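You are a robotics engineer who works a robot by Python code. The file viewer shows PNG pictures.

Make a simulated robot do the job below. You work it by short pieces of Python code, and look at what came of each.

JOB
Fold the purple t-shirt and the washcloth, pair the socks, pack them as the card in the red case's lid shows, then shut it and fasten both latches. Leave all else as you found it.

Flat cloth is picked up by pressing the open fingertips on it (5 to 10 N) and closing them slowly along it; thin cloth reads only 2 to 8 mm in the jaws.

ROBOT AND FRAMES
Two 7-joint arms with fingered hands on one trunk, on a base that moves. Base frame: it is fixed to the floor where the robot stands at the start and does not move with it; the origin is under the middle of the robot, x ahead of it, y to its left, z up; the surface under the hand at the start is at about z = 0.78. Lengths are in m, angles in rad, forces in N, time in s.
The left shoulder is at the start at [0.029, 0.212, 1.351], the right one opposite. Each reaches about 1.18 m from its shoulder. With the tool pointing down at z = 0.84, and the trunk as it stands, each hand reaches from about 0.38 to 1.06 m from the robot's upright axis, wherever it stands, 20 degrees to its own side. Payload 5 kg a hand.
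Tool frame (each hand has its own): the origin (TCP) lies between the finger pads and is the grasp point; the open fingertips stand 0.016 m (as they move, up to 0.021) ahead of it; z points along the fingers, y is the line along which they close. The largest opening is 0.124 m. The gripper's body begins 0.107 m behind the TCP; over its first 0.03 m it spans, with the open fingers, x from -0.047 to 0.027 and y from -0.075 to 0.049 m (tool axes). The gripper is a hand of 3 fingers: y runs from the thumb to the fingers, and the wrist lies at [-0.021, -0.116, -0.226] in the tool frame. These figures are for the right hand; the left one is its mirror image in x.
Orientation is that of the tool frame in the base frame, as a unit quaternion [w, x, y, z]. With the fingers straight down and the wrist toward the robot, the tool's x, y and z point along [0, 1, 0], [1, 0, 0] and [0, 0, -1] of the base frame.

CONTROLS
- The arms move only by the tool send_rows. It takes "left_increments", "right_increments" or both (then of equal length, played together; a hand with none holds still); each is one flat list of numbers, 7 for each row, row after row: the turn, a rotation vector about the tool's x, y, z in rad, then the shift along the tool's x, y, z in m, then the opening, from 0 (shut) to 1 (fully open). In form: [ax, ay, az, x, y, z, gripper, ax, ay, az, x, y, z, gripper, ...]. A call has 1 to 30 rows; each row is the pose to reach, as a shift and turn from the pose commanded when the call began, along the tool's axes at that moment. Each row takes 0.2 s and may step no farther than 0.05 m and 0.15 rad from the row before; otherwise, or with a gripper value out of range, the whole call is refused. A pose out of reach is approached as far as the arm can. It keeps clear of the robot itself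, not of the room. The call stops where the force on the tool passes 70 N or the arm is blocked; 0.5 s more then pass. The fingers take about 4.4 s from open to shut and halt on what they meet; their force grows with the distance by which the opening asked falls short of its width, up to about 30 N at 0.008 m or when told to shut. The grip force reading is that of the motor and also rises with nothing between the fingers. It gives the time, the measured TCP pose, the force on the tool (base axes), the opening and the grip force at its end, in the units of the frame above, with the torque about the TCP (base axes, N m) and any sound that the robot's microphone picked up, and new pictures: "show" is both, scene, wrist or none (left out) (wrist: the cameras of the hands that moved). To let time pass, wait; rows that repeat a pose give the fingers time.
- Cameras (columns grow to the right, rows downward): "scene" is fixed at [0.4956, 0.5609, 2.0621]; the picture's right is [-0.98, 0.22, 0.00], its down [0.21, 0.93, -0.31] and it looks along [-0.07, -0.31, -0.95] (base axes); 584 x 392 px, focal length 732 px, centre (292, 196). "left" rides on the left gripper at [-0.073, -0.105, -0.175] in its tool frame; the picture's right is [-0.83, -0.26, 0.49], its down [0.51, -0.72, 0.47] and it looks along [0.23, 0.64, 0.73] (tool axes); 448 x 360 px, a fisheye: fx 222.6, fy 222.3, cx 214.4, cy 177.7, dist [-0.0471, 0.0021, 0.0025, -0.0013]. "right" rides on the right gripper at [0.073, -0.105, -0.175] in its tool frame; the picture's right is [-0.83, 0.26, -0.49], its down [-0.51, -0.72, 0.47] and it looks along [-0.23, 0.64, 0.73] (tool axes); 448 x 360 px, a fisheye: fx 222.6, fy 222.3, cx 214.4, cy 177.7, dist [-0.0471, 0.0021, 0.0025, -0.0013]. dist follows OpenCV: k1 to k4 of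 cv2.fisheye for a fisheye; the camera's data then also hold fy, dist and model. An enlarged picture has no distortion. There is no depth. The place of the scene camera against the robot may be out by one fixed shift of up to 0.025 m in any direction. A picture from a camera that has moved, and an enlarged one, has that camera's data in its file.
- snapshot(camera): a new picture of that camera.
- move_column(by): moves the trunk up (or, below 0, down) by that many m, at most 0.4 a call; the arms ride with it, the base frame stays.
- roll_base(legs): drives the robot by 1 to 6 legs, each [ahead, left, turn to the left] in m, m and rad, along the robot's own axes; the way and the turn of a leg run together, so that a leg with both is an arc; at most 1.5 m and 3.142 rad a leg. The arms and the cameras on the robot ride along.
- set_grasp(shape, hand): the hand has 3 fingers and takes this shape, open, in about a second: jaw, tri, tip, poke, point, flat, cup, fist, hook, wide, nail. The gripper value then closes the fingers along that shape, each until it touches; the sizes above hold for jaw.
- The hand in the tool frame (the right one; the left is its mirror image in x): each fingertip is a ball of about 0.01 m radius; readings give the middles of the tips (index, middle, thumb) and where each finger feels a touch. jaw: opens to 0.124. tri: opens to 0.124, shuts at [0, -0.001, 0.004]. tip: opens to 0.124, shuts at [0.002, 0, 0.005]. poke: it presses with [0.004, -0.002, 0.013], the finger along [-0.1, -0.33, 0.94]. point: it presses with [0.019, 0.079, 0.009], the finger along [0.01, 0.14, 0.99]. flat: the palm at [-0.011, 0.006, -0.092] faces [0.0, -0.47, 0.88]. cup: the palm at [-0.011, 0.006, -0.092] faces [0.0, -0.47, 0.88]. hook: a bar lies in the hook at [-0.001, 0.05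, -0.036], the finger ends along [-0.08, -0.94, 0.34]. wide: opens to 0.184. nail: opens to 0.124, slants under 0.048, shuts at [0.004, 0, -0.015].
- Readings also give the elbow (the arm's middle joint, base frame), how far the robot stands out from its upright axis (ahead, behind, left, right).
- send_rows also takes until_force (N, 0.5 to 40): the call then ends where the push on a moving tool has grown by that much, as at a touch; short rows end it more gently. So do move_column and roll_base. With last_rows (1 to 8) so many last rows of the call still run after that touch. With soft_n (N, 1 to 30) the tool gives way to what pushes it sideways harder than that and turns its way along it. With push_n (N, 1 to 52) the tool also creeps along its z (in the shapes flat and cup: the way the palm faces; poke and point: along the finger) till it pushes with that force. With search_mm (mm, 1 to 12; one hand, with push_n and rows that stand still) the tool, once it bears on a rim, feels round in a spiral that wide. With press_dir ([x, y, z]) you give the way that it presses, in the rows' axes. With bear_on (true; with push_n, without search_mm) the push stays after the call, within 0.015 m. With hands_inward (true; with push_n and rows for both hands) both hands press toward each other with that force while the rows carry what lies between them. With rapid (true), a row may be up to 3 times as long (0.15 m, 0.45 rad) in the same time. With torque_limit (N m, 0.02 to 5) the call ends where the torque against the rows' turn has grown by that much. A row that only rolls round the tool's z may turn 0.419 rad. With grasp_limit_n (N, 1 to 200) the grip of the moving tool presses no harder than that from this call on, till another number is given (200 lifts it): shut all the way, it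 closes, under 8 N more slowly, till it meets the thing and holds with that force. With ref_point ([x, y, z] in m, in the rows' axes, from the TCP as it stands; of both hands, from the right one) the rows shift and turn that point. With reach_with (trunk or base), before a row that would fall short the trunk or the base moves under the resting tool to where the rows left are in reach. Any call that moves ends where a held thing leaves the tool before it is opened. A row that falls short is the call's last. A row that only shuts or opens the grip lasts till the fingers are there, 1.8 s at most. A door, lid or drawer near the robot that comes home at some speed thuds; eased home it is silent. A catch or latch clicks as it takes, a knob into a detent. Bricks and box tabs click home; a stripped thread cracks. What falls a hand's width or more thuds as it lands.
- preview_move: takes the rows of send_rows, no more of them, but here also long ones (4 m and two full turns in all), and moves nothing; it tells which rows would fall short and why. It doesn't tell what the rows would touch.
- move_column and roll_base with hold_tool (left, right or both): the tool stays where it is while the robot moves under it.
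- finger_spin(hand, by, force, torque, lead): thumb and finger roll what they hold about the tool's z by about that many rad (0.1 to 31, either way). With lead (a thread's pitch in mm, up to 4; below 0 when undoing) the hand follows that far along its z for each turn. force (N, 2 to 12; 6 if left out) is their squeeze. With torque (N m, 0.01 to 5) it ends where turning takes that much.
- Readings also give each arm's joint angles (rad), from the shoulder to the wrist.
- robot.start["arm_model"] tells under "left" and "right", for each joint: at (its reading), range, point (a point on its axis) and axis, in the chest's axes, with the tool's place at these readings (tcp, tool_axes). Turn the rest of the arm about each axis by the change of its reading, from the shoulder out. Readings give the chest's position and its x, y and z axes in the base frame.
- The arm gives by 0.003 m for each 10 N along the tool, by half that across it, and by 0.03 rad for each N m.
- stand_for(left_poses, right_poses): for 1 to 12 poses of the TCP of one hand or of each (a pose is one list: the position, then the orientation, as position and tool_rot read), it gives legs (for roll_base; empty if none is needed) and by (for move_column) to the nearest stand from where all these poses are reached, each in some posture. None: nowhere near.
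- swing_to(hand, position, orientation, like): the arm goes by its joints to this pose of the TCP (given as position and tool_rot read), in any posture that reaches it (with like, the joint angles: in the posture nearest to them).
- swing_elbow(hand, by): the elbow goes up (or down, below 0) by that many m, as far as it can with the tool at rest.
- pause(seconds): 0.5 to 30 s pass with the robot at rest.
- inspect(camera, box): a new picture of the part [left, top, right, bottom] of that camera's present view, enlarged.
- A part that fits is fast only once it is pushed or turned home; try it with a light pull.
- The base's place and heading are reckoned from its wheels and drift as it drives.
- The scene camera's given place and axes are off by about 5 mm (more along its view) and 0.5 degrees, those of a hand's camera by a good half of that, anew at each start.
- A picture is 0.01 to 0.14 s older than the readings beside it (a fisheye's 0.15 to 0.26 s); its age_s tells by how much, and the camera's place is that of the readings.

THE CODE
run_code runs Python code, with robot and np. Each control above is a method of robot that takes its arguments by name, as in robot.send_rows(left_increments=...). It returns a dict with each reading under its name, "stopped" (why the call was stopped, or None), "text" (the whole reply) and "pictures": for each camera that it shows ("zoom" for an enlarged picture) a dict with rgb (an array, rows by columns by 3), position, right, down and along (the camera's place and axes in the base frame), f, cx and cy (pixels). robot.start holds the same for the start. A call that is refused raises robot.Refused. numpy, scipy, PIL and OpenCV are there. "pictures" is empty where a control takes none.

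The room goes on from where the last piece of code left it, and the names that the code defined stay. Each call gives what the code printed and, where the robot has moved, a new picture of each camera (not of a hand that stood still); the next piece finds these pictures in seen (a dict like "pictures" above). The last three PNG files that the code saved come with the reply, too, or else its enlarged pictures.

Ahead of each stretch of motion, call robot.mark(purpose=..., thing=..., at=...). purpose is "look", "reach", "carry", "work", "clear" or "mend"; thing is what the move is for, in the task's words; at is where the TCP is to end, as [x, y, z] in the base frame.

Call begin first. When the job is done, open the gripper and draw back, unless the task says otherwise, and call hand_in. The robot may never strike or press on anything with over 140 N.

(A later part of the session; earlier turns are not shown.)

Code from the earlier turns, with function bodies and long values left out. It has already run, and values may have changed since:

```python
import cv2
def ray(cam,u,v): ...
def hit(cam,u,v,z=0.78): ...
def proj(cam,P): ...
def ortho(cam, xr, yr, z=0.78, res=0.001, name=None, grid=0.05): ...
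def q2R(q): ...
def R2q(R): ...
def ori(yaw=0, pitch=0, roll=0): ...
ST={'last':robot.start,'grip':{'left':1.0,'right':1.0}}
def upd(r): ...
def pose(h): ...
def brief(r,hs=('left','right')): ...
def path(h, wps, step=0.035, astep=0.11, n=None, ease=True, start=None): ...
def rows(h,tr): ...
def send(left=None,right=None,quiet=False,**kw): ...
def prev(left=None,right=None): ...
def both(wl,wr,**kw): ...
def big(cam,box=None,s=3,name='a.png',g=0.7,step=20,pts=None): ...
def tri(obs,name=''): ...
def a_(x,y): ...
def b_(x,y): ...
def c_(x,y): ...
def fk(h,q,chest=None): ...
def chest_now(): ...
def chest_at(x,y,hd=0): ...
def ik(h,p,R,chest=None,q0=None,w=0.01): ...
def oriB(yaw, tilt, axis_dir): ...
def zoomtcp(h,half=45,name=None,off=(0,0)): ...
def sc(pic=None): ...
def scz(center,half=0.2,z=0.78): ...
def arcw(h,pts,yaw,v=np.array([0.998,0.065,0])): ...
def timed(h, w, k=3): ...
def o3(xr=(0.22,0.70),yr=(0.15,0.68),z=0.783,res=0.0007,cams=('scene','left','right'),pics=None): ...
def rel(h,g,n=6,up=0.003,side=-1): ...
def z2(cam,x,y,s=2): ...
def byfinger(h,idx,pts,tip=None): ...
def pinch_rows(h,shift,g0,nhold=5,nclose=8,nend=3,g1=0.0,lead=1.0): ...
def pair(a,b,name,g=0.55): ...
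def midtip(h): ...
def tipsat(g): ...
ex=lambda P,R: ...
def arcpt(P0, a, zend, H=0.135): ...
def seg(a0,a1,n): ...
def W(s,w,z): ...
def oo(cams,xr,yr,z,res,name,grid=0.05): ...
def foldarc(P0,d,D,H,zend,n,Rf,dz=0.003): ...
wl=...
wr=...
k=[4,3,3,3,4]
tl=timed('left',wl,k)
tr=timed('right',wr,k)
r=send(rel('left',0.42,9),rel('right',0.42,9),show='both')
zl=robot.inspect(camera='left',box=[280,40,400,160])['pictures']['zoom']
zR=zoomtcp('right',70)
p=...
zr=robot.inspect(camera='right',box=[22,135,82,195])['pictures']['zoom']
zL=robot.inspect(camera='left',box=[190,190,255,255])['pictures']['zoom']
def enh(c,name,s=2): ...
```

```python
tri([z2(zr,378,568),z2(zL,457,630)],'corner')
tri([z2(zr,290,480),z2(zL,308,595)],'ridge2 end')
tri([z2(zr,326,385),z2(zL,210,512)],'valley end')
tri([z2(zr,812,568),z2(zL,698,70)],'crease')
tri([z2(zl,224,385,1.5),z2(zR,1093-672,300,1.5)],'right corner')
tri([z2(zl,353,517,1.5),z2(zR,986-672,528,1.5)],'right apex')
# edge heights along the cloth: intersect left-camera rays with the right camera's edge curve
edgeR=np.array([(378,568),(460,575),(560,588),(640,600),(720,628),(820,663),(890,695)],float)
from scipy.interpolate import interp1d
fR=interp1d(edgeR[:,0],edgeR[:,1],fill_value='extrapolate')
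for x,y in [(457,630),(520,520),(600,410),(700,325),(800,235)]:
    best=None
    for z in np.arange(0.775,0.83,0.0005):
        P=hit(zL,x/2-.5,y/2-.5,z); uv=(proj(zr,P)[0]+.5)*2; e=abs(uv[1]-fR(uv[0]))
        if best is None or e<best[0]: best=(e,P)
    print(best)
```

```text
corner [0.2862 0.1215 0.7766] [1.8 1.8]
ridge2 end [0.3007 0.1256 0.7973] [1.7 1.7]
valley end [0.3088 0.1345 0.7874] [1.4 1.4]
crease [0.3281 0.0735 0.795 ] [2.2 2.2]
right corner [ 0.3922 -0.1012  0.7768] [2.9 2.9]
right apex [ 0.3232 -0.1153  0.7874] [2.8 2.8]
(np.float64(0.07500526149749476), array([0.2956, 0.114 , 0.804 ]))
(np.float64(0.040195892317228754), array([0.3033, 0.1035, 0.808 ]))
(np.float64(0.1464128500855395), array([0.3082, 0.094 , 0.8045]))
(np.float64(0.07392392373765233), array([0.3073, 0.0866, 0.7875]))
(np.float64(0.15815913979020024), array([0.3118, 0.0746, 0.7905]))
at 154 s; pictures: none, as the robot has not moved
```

```python
e=np.array([0.989,0.148,0])
def along(P,d,z): q=np.array(P,float)+e*d; q[2]=z; return q
A=[0.274,0.108,0];B=[0.368,-0.078,0]
wl=byfinger('left',2,[(along(A,0.0,0.830),ori(6,-18)),(along(A,0.0,0.804),ori(7,8)),(along(A,0.025,0.803),ori(7,14)),(along(A,0.08,0.803),ori(7,14))])
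wr=byfinger('right',2,[(along(B,-0.003,0.826),ori(8,-18)),(along(B,0.0,0.800),ori(8,8)),(along(B,0.018,0.7985),ori(8,14)),(along(B,0.052,0.7985),ori(8,14))])
k=[4,4,3,6]; tl=timed('left',wl,k);tr=timed('right',wr,k)
p=prev(tl,tr)
if 'every row' in p['text']:
    robot.mark(purpose='work',thing='washcloth, smooth the folded half flat',at=list(wr[-1][0]))
    r=send(tl,tr,show='both')
    zl=robot.inspect(camera='left',box=[190,190,350,350])['pictures']['zoom']
    zr=robot.inspect(camera='right',box=[0,120,220,340])['pictures']['zoom']
    pair(zl,zr,'a.png',g=0.8)
    oo([r['pictures']['left'],r['pictures']['right'],sc(r['pictures']['scene'])],(0.25,0.52),(-0.19,0.19),0.783,0.0007,'b.png')
```

```text
every row is in reach
left fingertips at the last pose, as now bent (base frame): [[0.423, 0.119, 0.818], [0.42, 0.144, 0.818], [0.353, 0.12, 0.803]]
right fingertips at the last pose, as now bent (base frame): [[0.487, -0.05, 0.815], [0.49, -0.075, 0.815], [0.42, -0.07, 0.799]]
t 157.6 stopped None
  left [0.3873 0.124  0.8141] y [0.96 0.12 0.24] z [ 0.23  0.03 -0.97] F [-0.2, 0.4, -0.1] gap 0.0518 gf 0.1
  right [ 0.453  -0.0641  0.8117] y [0.96 0.14 0.23] z [ 0.23  0.03 -0.97] F [0.1, -0.1, -0.1] gap 0.0518 gf 0.0
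   > left joints allow a turn about the tool's z of: [1.396, -0.873]
   > right joints allow a turn about the tool's z of: [1.047, -4.014]
at 158 s; pictures: scene, right, left, a.png, b.png
```

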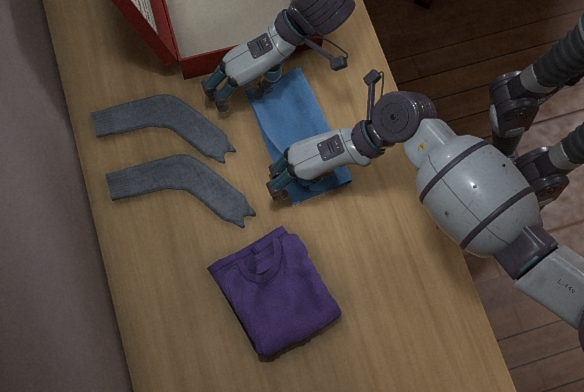

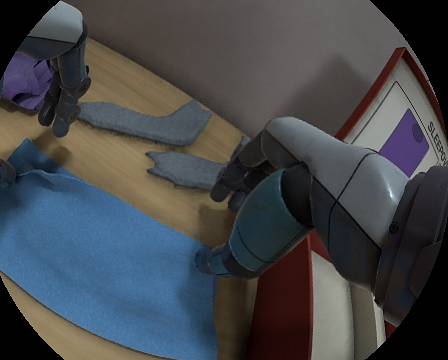

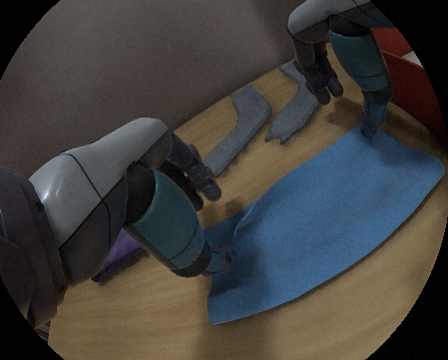

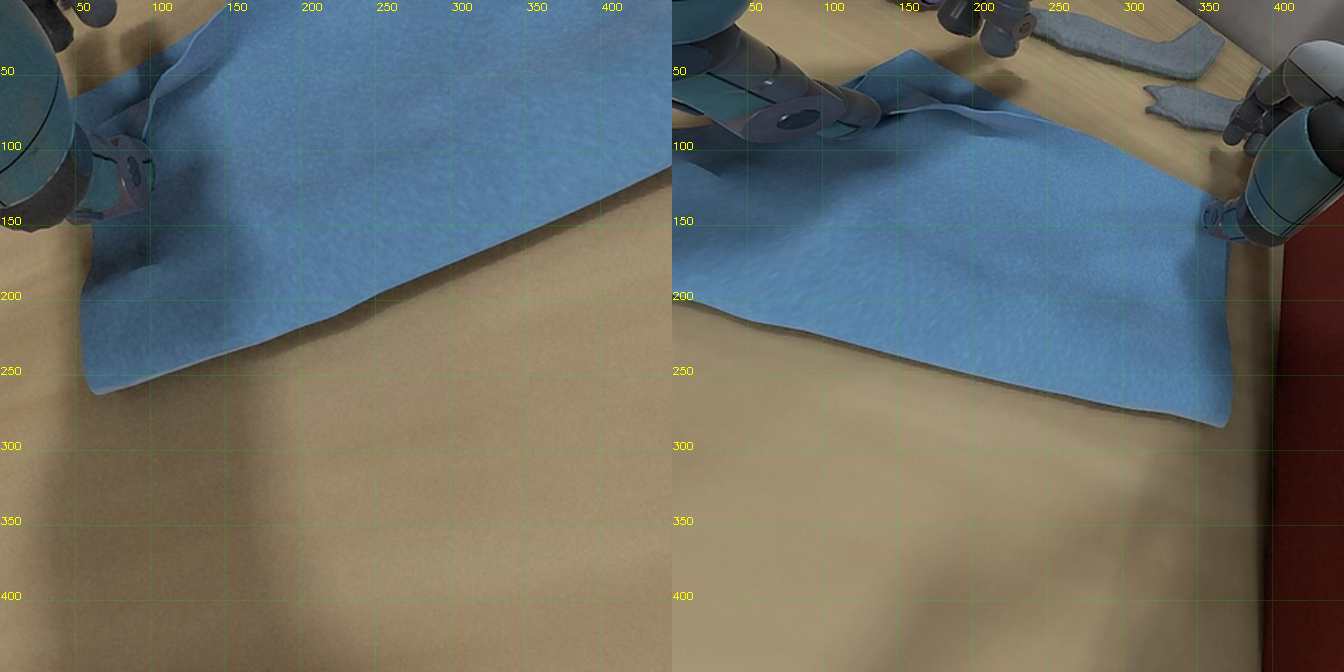

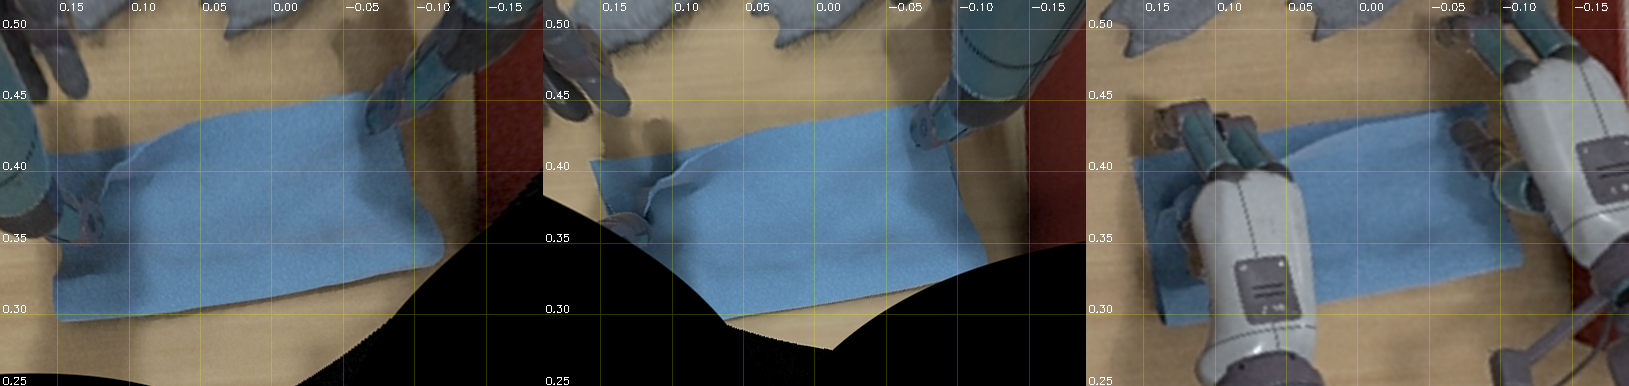

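```python
wl=byfinger('left',2,[(along(A,0.105,0.802),ori(7,14)),(along(A,0.138,0.8015),ori(7,14))])
pr,Rr=pose('right')
tl=timed('left',wl,[4,5]); tr=timed('right',[(pr+[0.002,0,0.02],Rr,0.42),(pr+[0.0,-0.002,0.06],ori(15,5),0.42)],[4,5])
p=prev(tl,tr)
if 'every row' in p['text']:
    r=send(tl,tr,show='both')
    zl=robot.inspect(camera='left',box=[180,200,330,350])['pictures']['zoom']
    zr=robot.inspect(camera='right',box=[10,150,160,300])['pictures']['zoom']
    pair(zl,zr,'a.png',g=0.8)
    oo([r['pictures']['left'],r['pictures']['right'],sc(r['pictures']['scene'])],(0.25,0.52),(-0.19,0.19),0.783,0.0007,'b.png')
```

```text
every row is in reach
left fingertips at the last pose, as now bent (base frame): [[0.481, 0.128, 0.817], [0.478, 0.153, 0.817], [0.41, 0.128, 0.801]]
right fingertips at the last pose, as now bent (base frame): [[0.486, -0.048, 0.87], [0.492, -0.072, 0.87], [0.418, -0.076, 0.864]]
t 160.2 stopped None
  left [0.4447 0.1324 0.8135] y [0.96 0.12 0.24] z [ 0.24  0.03 -0.97] F [0.1, 0.3, 0.2] gap 0.0518 gf 0.0
  right [ 0.4525 -0.066   0.8713] y [0.96 0.26 0.09] z [ 0.09  0.02 -1.  ] F [0.3, 0.0, -0.1] gap 0.0518 gf 0.1
   > left joints allow a turn about the tool's z of: [1.222, -1.745]
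   > right joints allow a turn about the tool's z of: [1.571, -3.665]
at 160 s; pictures: scene, right, left, a.png, b.png
```

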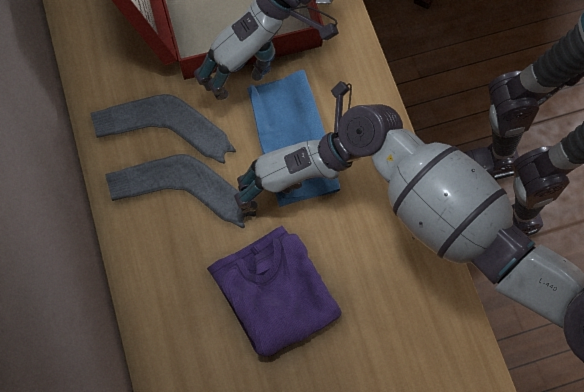

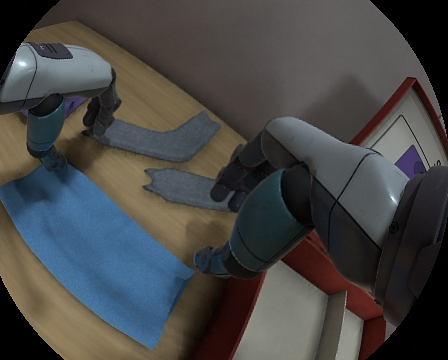

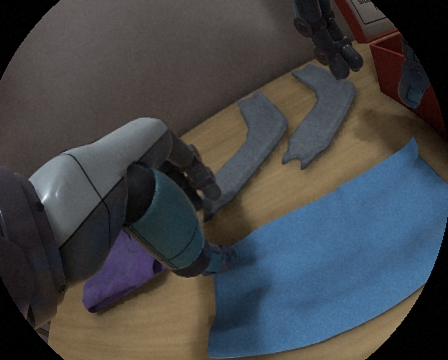

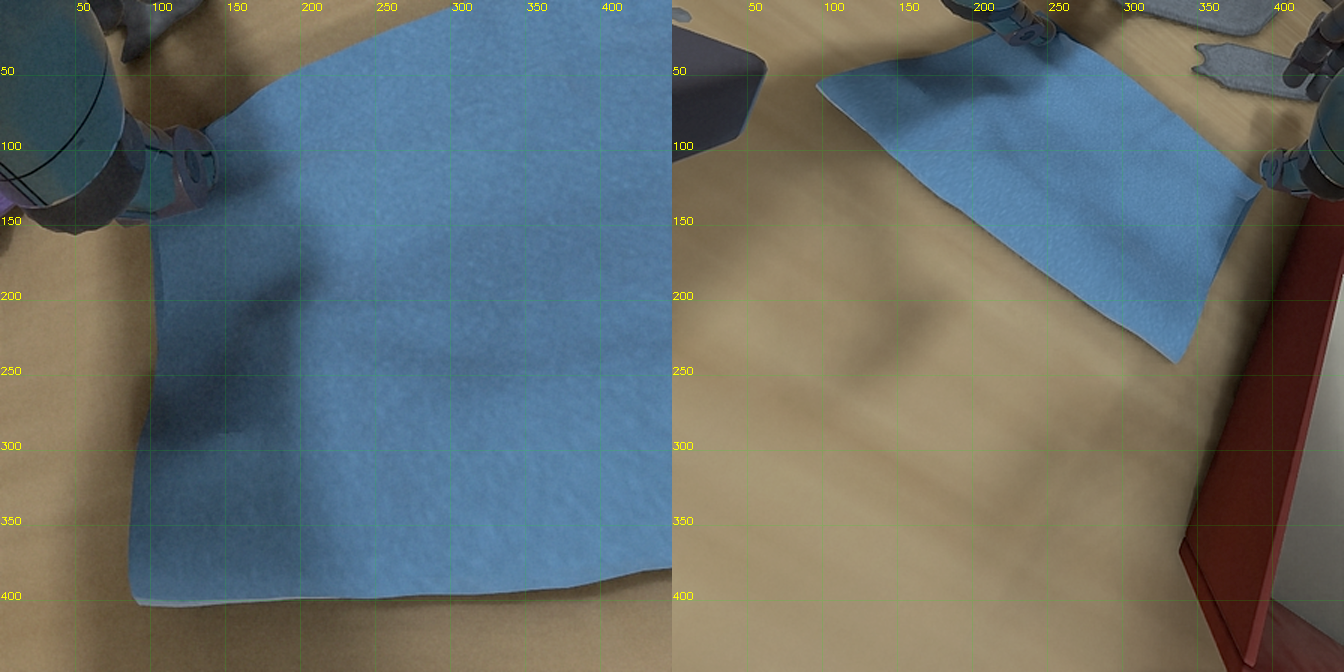

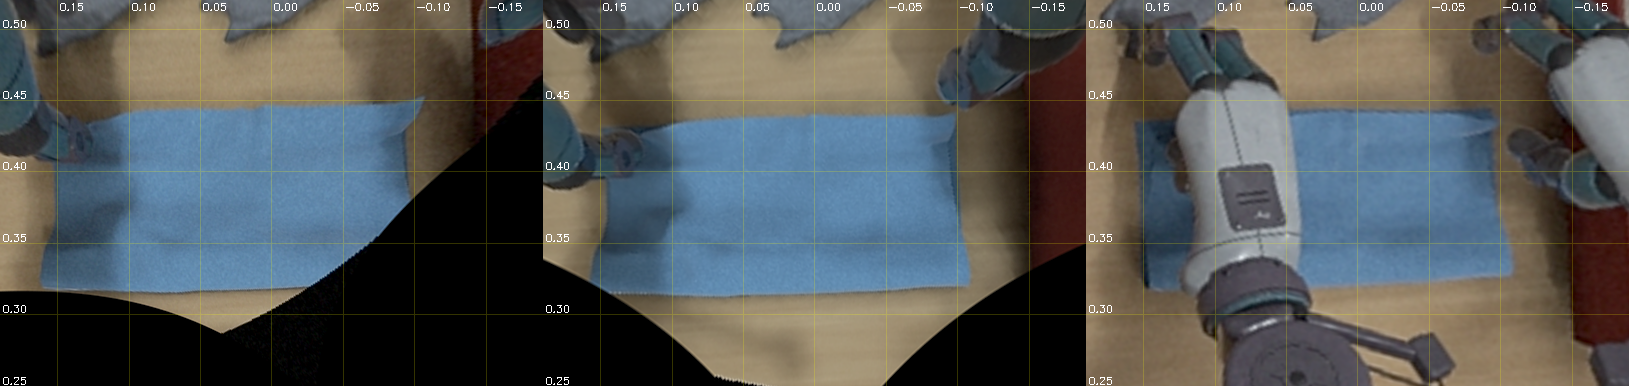

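```python
pl,Rl=pose('left');pr,Rr=pose('right')
tl=timed('left',[(pl+[0.014,0.002,0.012],Rl,0.42),(pl+[0.02,0.04,0.08],ori(0,5),0.42),([0.46,0.38,0.97],ori(-25),0.3)],[2,4,10])
tr=timed('right',[([0.41,-0.06,0.875],ori(55),0.33),([0.382,-0.058,0.845],ori(92),0.31),([0.382,-0.058,0.82],ori(92),0.31)],[7,7,2])
p=prev(tl,tr)
if 'every row' in p['text']:
    robot.mark(purpose='reach',thing='washcloth, right end',at=[0.382,-0.058,0.797])
    r=send(tl,tr,show='both'); print(r['right_elbow'])
    oo([r['pictures']['left'],r['pictures']['right'],sc(r['pictures']['scene'])],(0.25,0.52),(-0.19,0.19),0.783,0.0007,'b.png')
```

```text
every row is in reach
left fingertips at the last pose, as now bent (base frame): [[0.488, 0.357, 0.965], [0.498, 0.38, 0.965], [0.426, 0.395, 0.967]]
right fingertips at the last pose, as now bent (base frame): [[0.372, -0.022, 0.815], [0.397, -0.022, 0.815], [0.384, -0.095, 0.816]]
t 164.0 stopped None
  left [0.4592 0.3803 0.9703] y [ 0.91 -0.42 -0.  ] z [-0.  0. -1.] F [0.2, 0.1, -0.6] gap 0.0385 gf 0.1
  right [ 0.3823 -0.0579  0.8202] y [-0.03  1.    0.01] z [-0.    0.01 -1.  ] F [0.3, -0.1, 0.0] gap 0.0381 gf 0.1
   > left joints allow a turn about the tool's z of: [2.967, -2.793]
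   > right joints allow a turn about the tool's z of: [3.316, -2.443]
[0.063, -0.452, 1.0719]
at 164 s; pictures: scene, right, left, b.png
```

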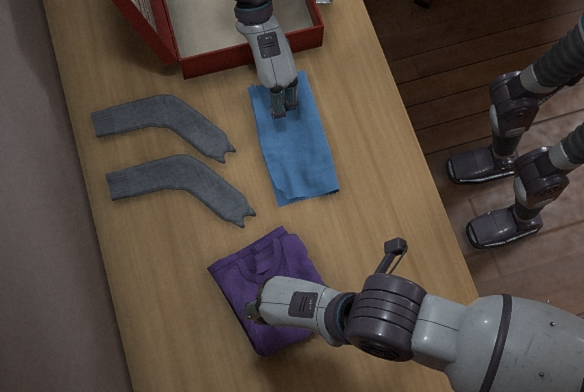

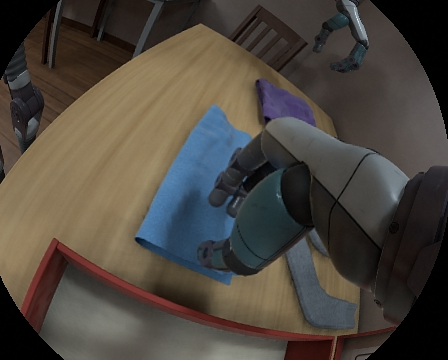

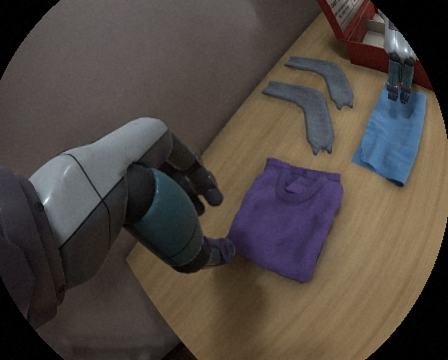

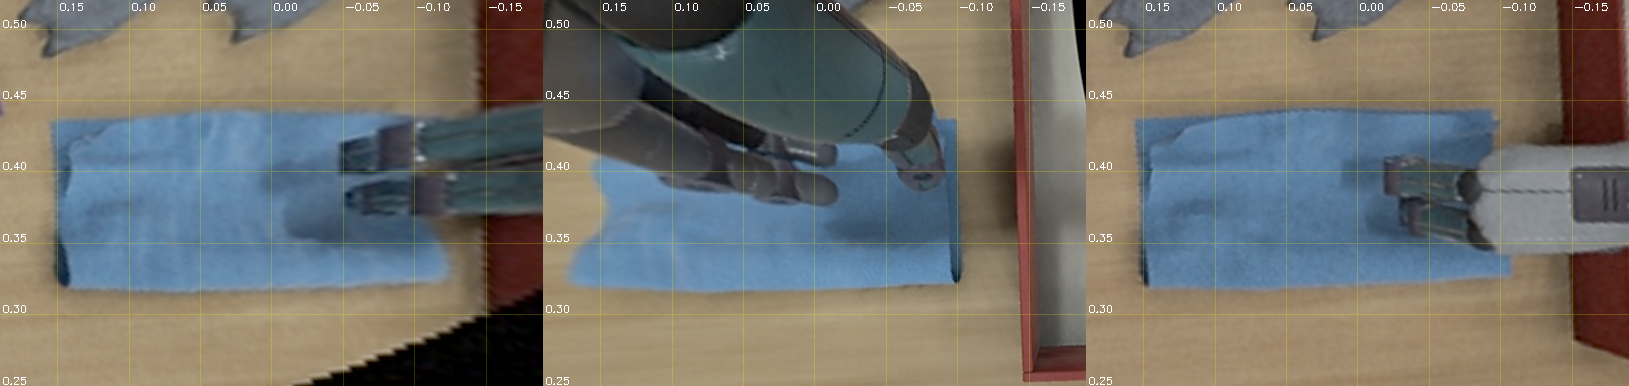

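```python
zl=robot.inspect(camera='left',box=[345,135,410,195])['pictures']['zoom']
zr=robot.inspect(camera='right',box=[195,95,265,160])['pictures']['zoom']
pair(zl,zr,'a.png',g=0.8)
```

```text
at 164 s; pictures: a.png
```

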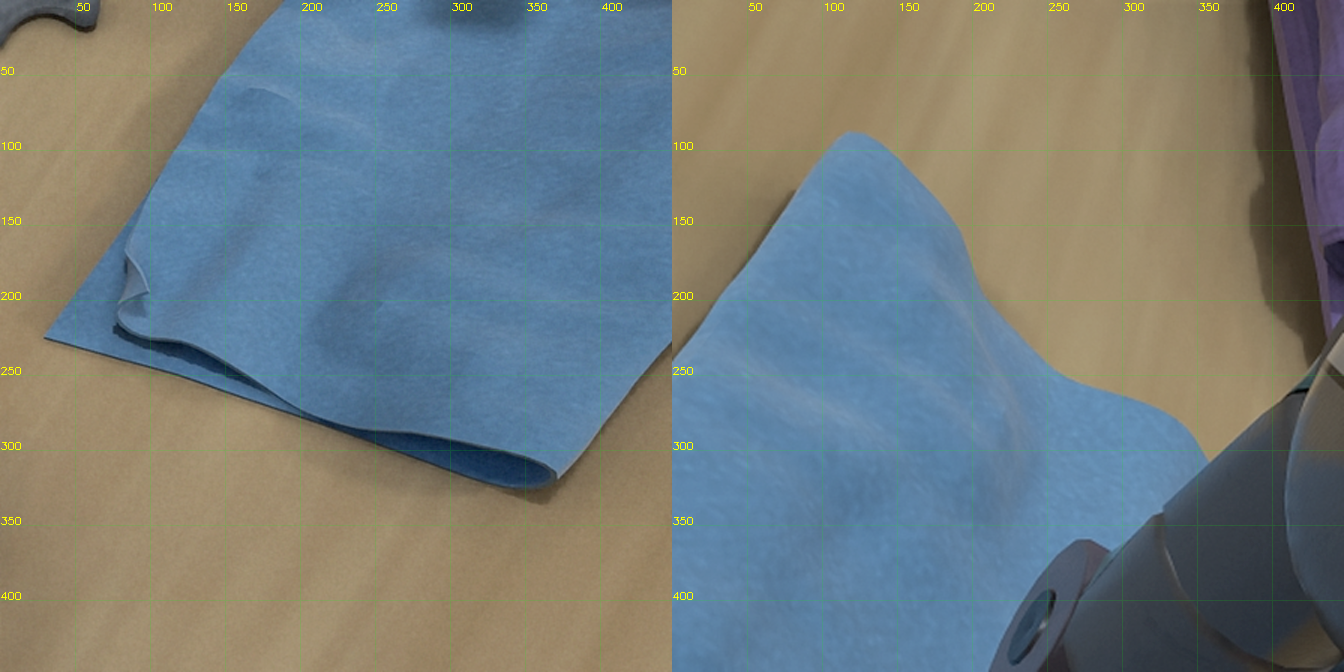

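```python
r=send(right=timed('right',[([0.380,-0.057,0.804],ori(92),0.31)],[3]))
r=send(right=pinch_rows('right',np.array([0,0.012,0]),0.31,nclose=12),push_n=8,grasp_limit_n=15,show='both')
print(r['right_fingertips'])
oo([r['pictures']['right'],sc(r['pictures']['scene'])],(0.25,0.52),(-0.19,0.19),0.783,0.0007,'b.png')
_=big(zoomtcp('right',90),s=1.5,name='a.png',g=0.8,step=0)
```

```text
t 164.9 stopped None
  right [ 0.3805 -0.0575  0.8048] y [-0.03  1.   -0.  ] z [ 0. -0. -1.] F [0.2, 0.0, 0.1] gap 0.0381 gf 0.0
   > right joints allow a turn about the tool's z of: [3.491, -2.443]
t 170.6 stopped None
  right [ 0.3809 -0.0452  0.795 ] y [-0.03  1.   -0.  ] z [ 0.01 -0.   -1.  ] F [-0.1, -1.9, 9.0] gap 0.007 gf 15.2
   > left_mean force: [0.09, 0.02, -0.19]
   > right_mean force: [-0.48, -2.03, 8.33]
   > right joints allow a turn about the tool's z of: [3.491, -2.443]
[[0.0075, 0.0121, 0.004], [-0.0151, 0.0107, 0.0038], [0.0014, -0.0068, 0.0019]]
at 171 s; pictures: scene, right, b.png, a.png
```

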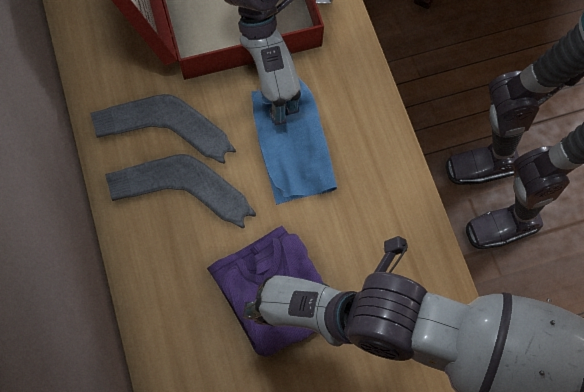

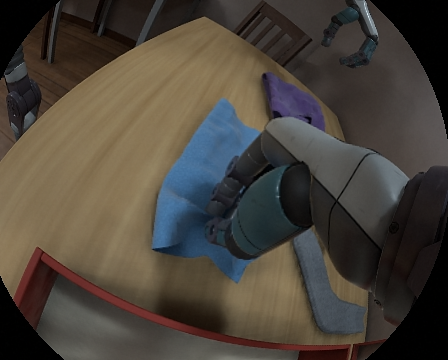

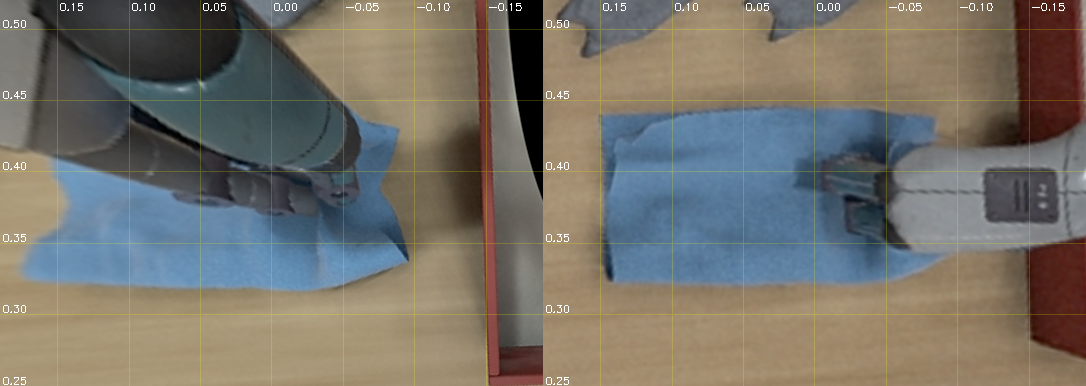

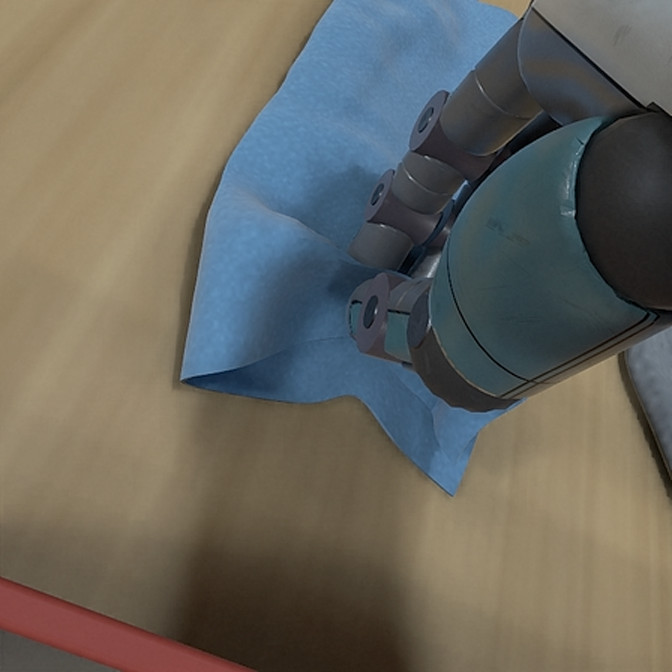

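```python
Rf=ori(-15,18); t_,f_=tipsat(0.3)
wl=byfinger('left',2,[([0.40,0.16,0.87],Rf),([0.398,0.108,0.815],Rf),([0.402,0.108,0.7995],Rf),([0.424,0.133,0.799],Rf),([0.448,0.160,0.799],Rf),([0.462,0.178,0.83],Rf)],tip=t_)
wl.append((np.array([0.47,0.37,0.97]),ori(-30),0.3))
tl=timed('left',wl,[8,3,2,3,3,2,9])
p=prev(left=tl)
if 'every row' in p['text']:
    robot.mark(purpose='mend',thing='washcloth, flatten the curled corner',at=list(wl[4][0]))
    r=send(left=tl,show='both')
    zl=robot.inspect(camera='left',box=[330,110,448,230])['pictures']['zoom']; big(zl,s=1.5,name='a.png',g=0.8,step=0)
    oo([r['pictures']['left'],sc(r['pictures']['scene'])],(0.25,0.52),(-0.19,0.19),0.783,0.0007,'b.png')
```

```text
every row is in reach
left fingertips at the last pose, as now bent (base frame): [[0.491, 0.348, 0.965], [0.503, 0.37, 0.965], [0.445, 0.385, 0.966]]
t 177.9 stopped None
  left [0.4707 0.3702 0.9699] y [ 0.86 -0.5   0.  ] z [ 0. -0. -1.] F [0.1, 0.2, -0.2] gap 0.0385 gf 0.0
   > left joints allow a turn about the tool's z of: [2.967, -2.793]
at 178 s; pictures: scene, left, a.png, b.png
```

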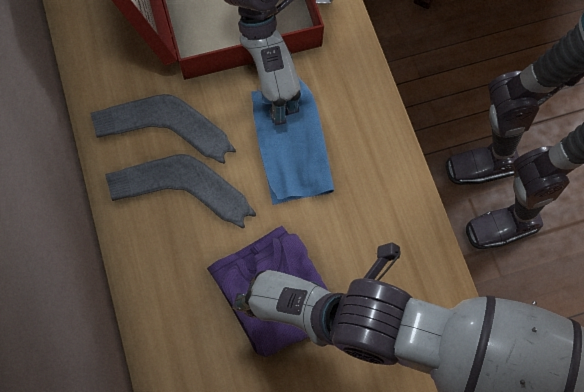

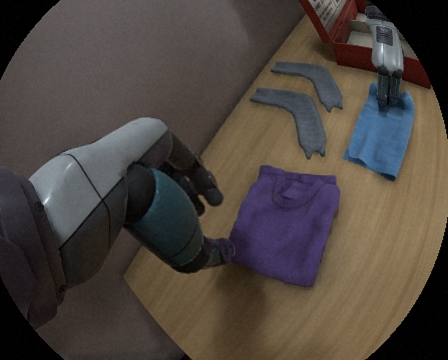

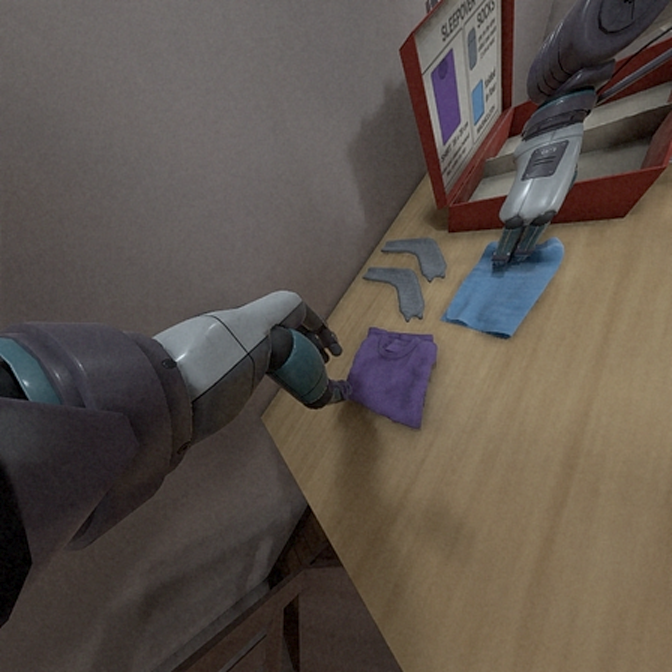

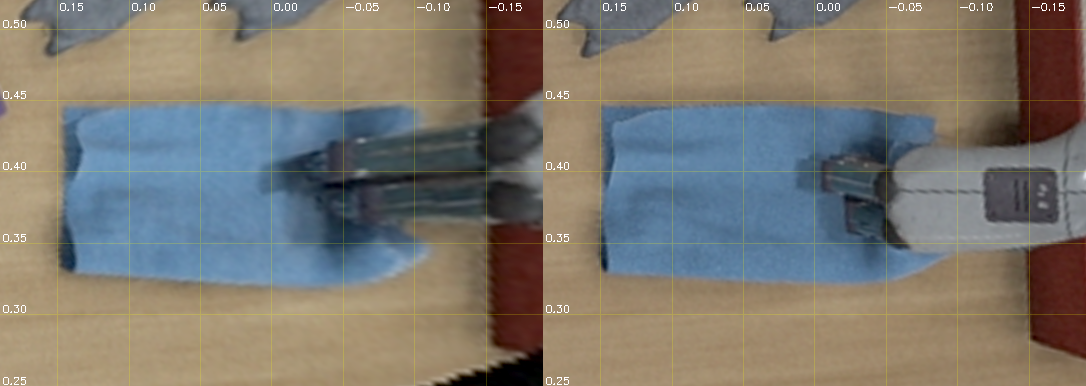

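```python
PR0,_=pose('right'); d=np.array([0.006,0.143,0]); D=np.linalg.norm(d)
tr=foldarc(PR0,d/D,D,0.068,0.817,16,lambda a:ori(92-4*a,-42*a))
p=prev(right=tr)
if 'every row' in p['text']:
    robot.mark(purpose='work',thing='washcloth, fold in four',at=list(tr[-1][0]))
    r=send(right=tr,show='both')
    zl=robot.inspect(camera='left',box=[330,105,420,195])['pictures']['zoom']
    pair(zl,zoomtcp('right',95),'a.png',g=0.8)
    oo([r['pictures']['right'],sc(r['pictures']['scene'])],(0.28,0.50),(-0.05,0.2),0.783,0.0005,'b.png')
```

```text
every row is in reach
right fingertips at the last pose, as now bent (base frame): [[0.378, 0.104, 0.805], [0.401, 0.103, 0.805], [0.385, 0.091, 0.819]]
t 181.6 stopped None
  right [0.3868 0.0974 0.8162] y [ 0.02  0.74 -0.67] z [-0.02 -0.67 -0.74] F [-0.2, 0.2, 0.1] gap 0.0041 gf 14.6
   > right joints allow a turn about the tool's z of: [1.745, -1.222]
at 182 s; pictures: scene, right, a.png, b.png
```

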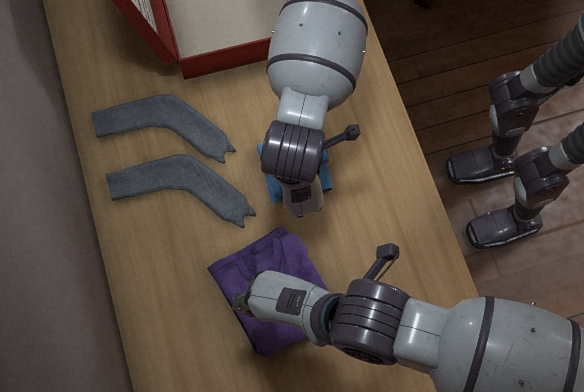

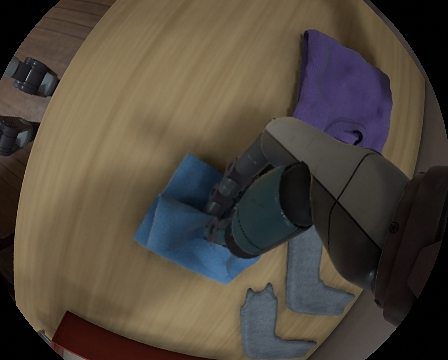

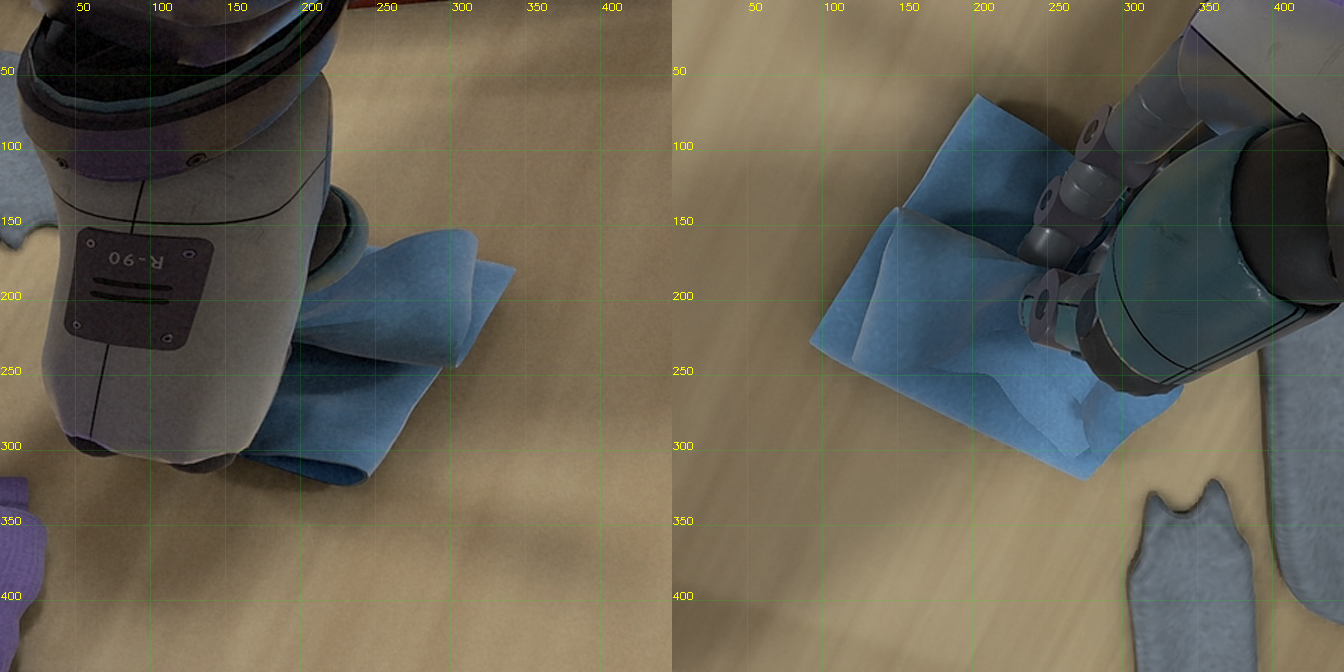

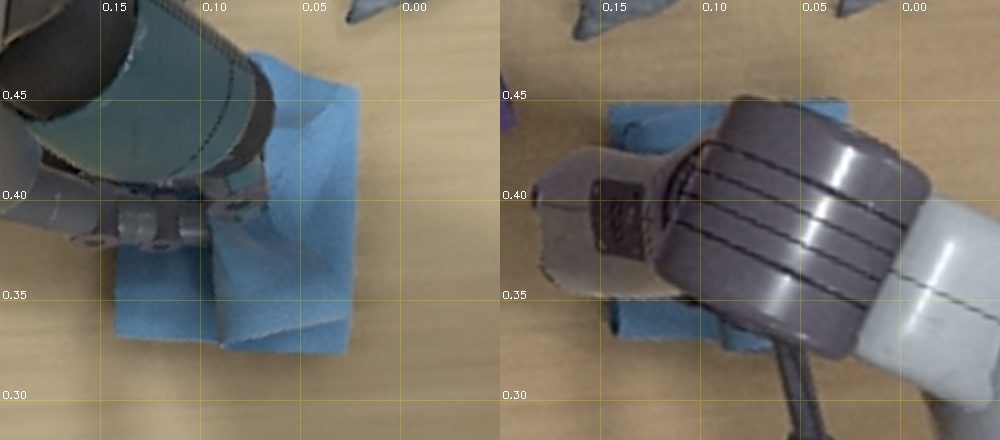

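```python
robot.mark(purpose='clear',thing='washcloth',at=[0.387,0.08,0.835])
r=send(right=rel('right',0.40,9),show='both')
zl=robot.inspect(camera='left',box=[345,115,415,185])['pictures']['zoom']; zR=robot.inspect(camera='right',box=[125,140,285,300])['pictures']['zoom']
pair(zl,zR,'a.png',g=0.8)
oo([zR],(0.28,0.50),(-0.05,0.2),0.79,0.0004,'b.png',grid=0.02)
```

```text
t 183.8 stopped None
  right [0.386  0.0806 0.834 ] y [ 0.02  0.74 -0.67] z [-0.02 -0.67 -0.74] F [-0.3, 0.0, 0.0] gap 0.0459 gf 0.1
   > right joints allow a turn about the tool's z of: [2.618, -1.396]
at 184 s; pictures: scene, right, a.png, b.png
```

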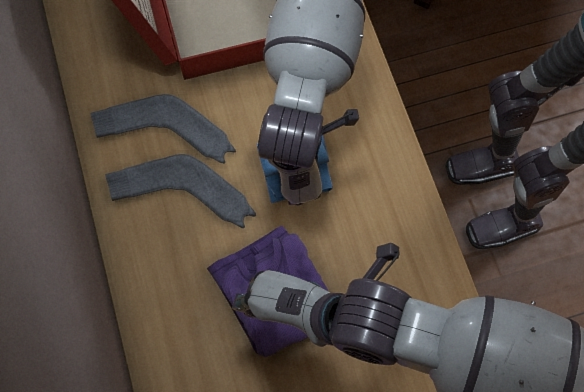

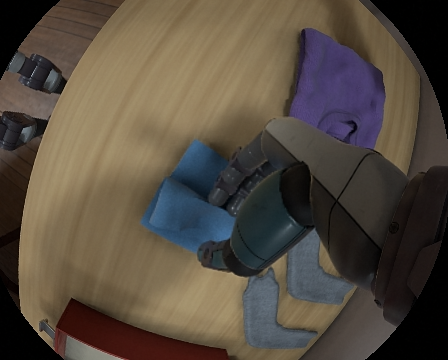

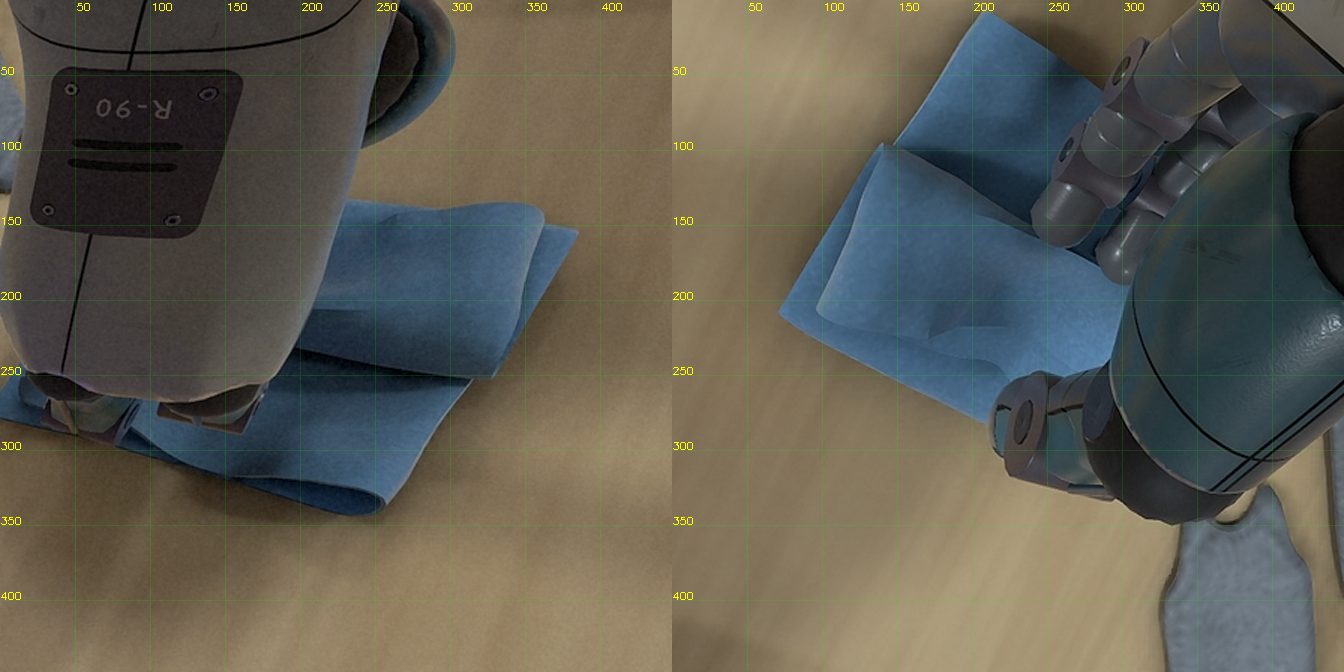

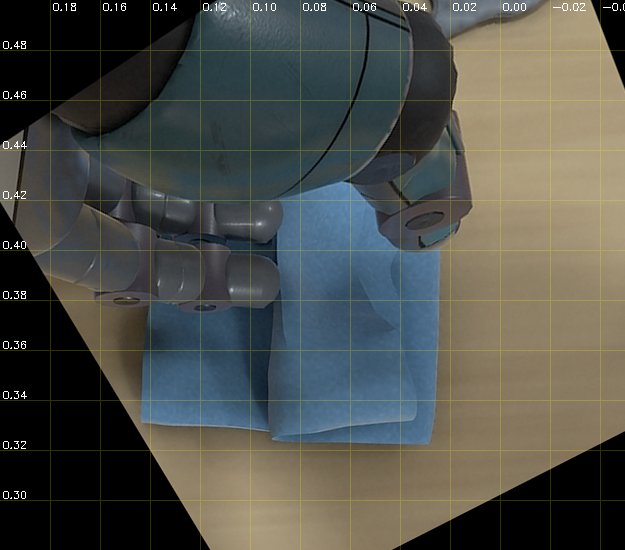

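```python
s=1.5
tri([z2(zl,578,232,s),z2(zR,780-672,312,s)],'apex near')
tri([z2(zl,541,210,s),z2(zR,818-672,310,s)],'tail near')
tri([z2(zl,492,377,s),z2(zR,884-672,145,s)],'crest near')
tri([z2(zl,385,505,s),z2(zR,986-672,12,s)],'left near')
```

```text
apex near [0.323  0.0311 0.7954] [0.2 0.2]
tail near [0.3324 0.0439 0.816 ] [1.5 1.5]
crest near [0.3247 0.0919 0.7965] [0.3 0.3]
left near [0.3316 0.1429 0.793 ] [0.4 0.4]
at 184 s; pictures: none, as the robot has not moved
```

```python
w=[]
for P,pt,g in (([0.378,0.018,0.838],-18,0.33),([0.376,0.014,0.810],8,0.25),([0.376,0.045,0.8085],18,0.25),([0.377,0.095,0.806],18,0.25),([0.378,0.128,0.805],18,0.25)):
    R=ori(88,pt); t_,f_=tipsat(g); w.append((np.array(P)-R.apply(t_),R,g))
tr=timed('right',w,[4,4,3,5,3])
p=prev(right=tr)
if 'every row' in p['text']:
    robot.mark(purpose='work',thing='washcloth, smooth the folded quarter flat',at=list(w[-1][0]))
    r=send(right=tr,show='both')
    zl=robot.inspect(camera='left',box=[335,115,415,195])['pictures']['zoom']; zR=robot.inspect(camera='right',box=[100,180,270,350])['pictures']['zoom']
    pair(zl,zR,'a.png',g=0.8)
    oo([r['pictures']['right'],sc(r['pictures']['scene'])],(0.28,0.50),(-0.05,0.2),0.786,0.0005,'b.png')
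```

```text
every row is in reach
right fingertips at the last pose, as now bent (base frame): [[0.371, 0.186, 0.822], [0.396, 0.185, 0.822], [0.378, 0.119, 0.803]]
t 188.0 stopped None
  right [0.3785 0.1521 0.8162] y [0.03 0.95 0.31] z [ 0.01  0.31 -0.95] F [0.3, 0.0, -0.1] gap 0.0326 gf 0.0
   > right joints allow a turn about the tool's z of: [2.967, -2.443]
at 188 s; pictures: scene, right, a.png, b.png
```

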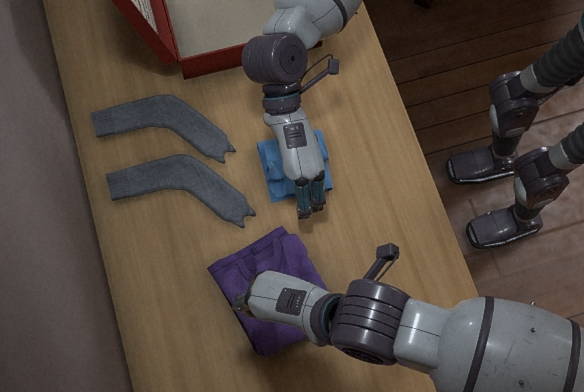

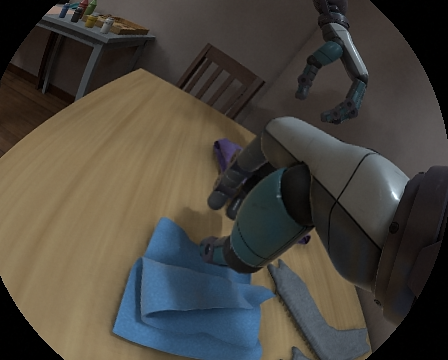

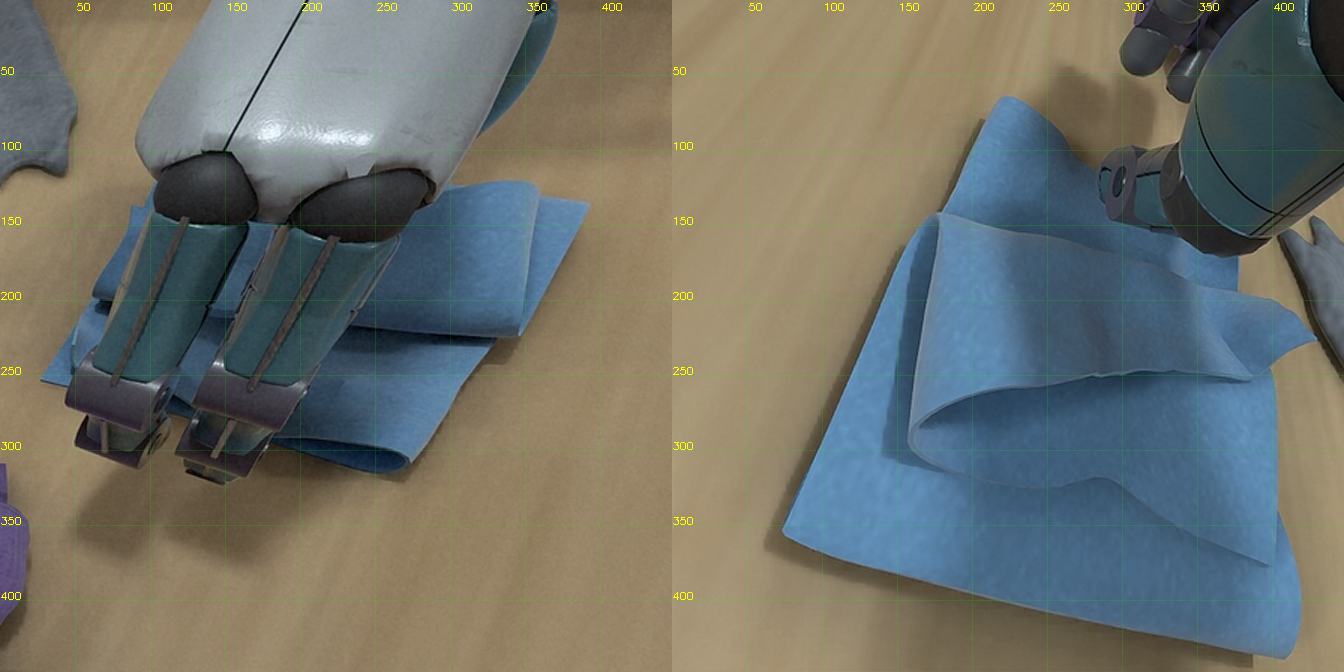

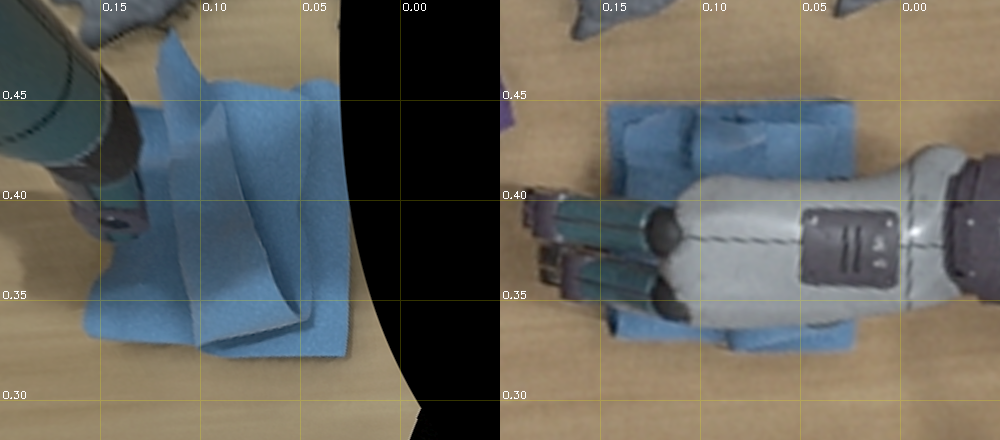

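```python
zl2=robot.inspect(camera='left',box=[372,125,412,165])['pictures']['zoom']; zR2=robot.inspect(camera='right',box=[112,250,192,345])['pictures']['zoom']
zs=scz((0.385,0.08),0.07)
pair(zl2,zR2,'a.png',g=0.8); _=big(zs,s=1.5,name='b.png',g=0.8,step=50)
tri([z2(zl,540,195,s),z2(zR,910-672,435,s)],'spine corner')
tri([z2(zl,589,205,s),z2(zR,783-672,532,s)],'apex near')
tri([z2(zl,518,336,s),z2(zR,938-672,213,s)],'crest near')
tri([z2(zl,130,207,s),z2(zR,1316-672,340,s)],'far upper corner?')
```

```text
spine corner [0.3353 0.0408 0.8109] [0.6 0.6]
apex near [0.3225 0.0266 0.7935] [0.9 0.9]
crest near [0.324  0.0918 0.802 ] [0.4 0.4]
far upper corner? [0.4394 0.084  0.8287] [0.9 0.9]
at 188 s; pictures: a.png, b.png
```

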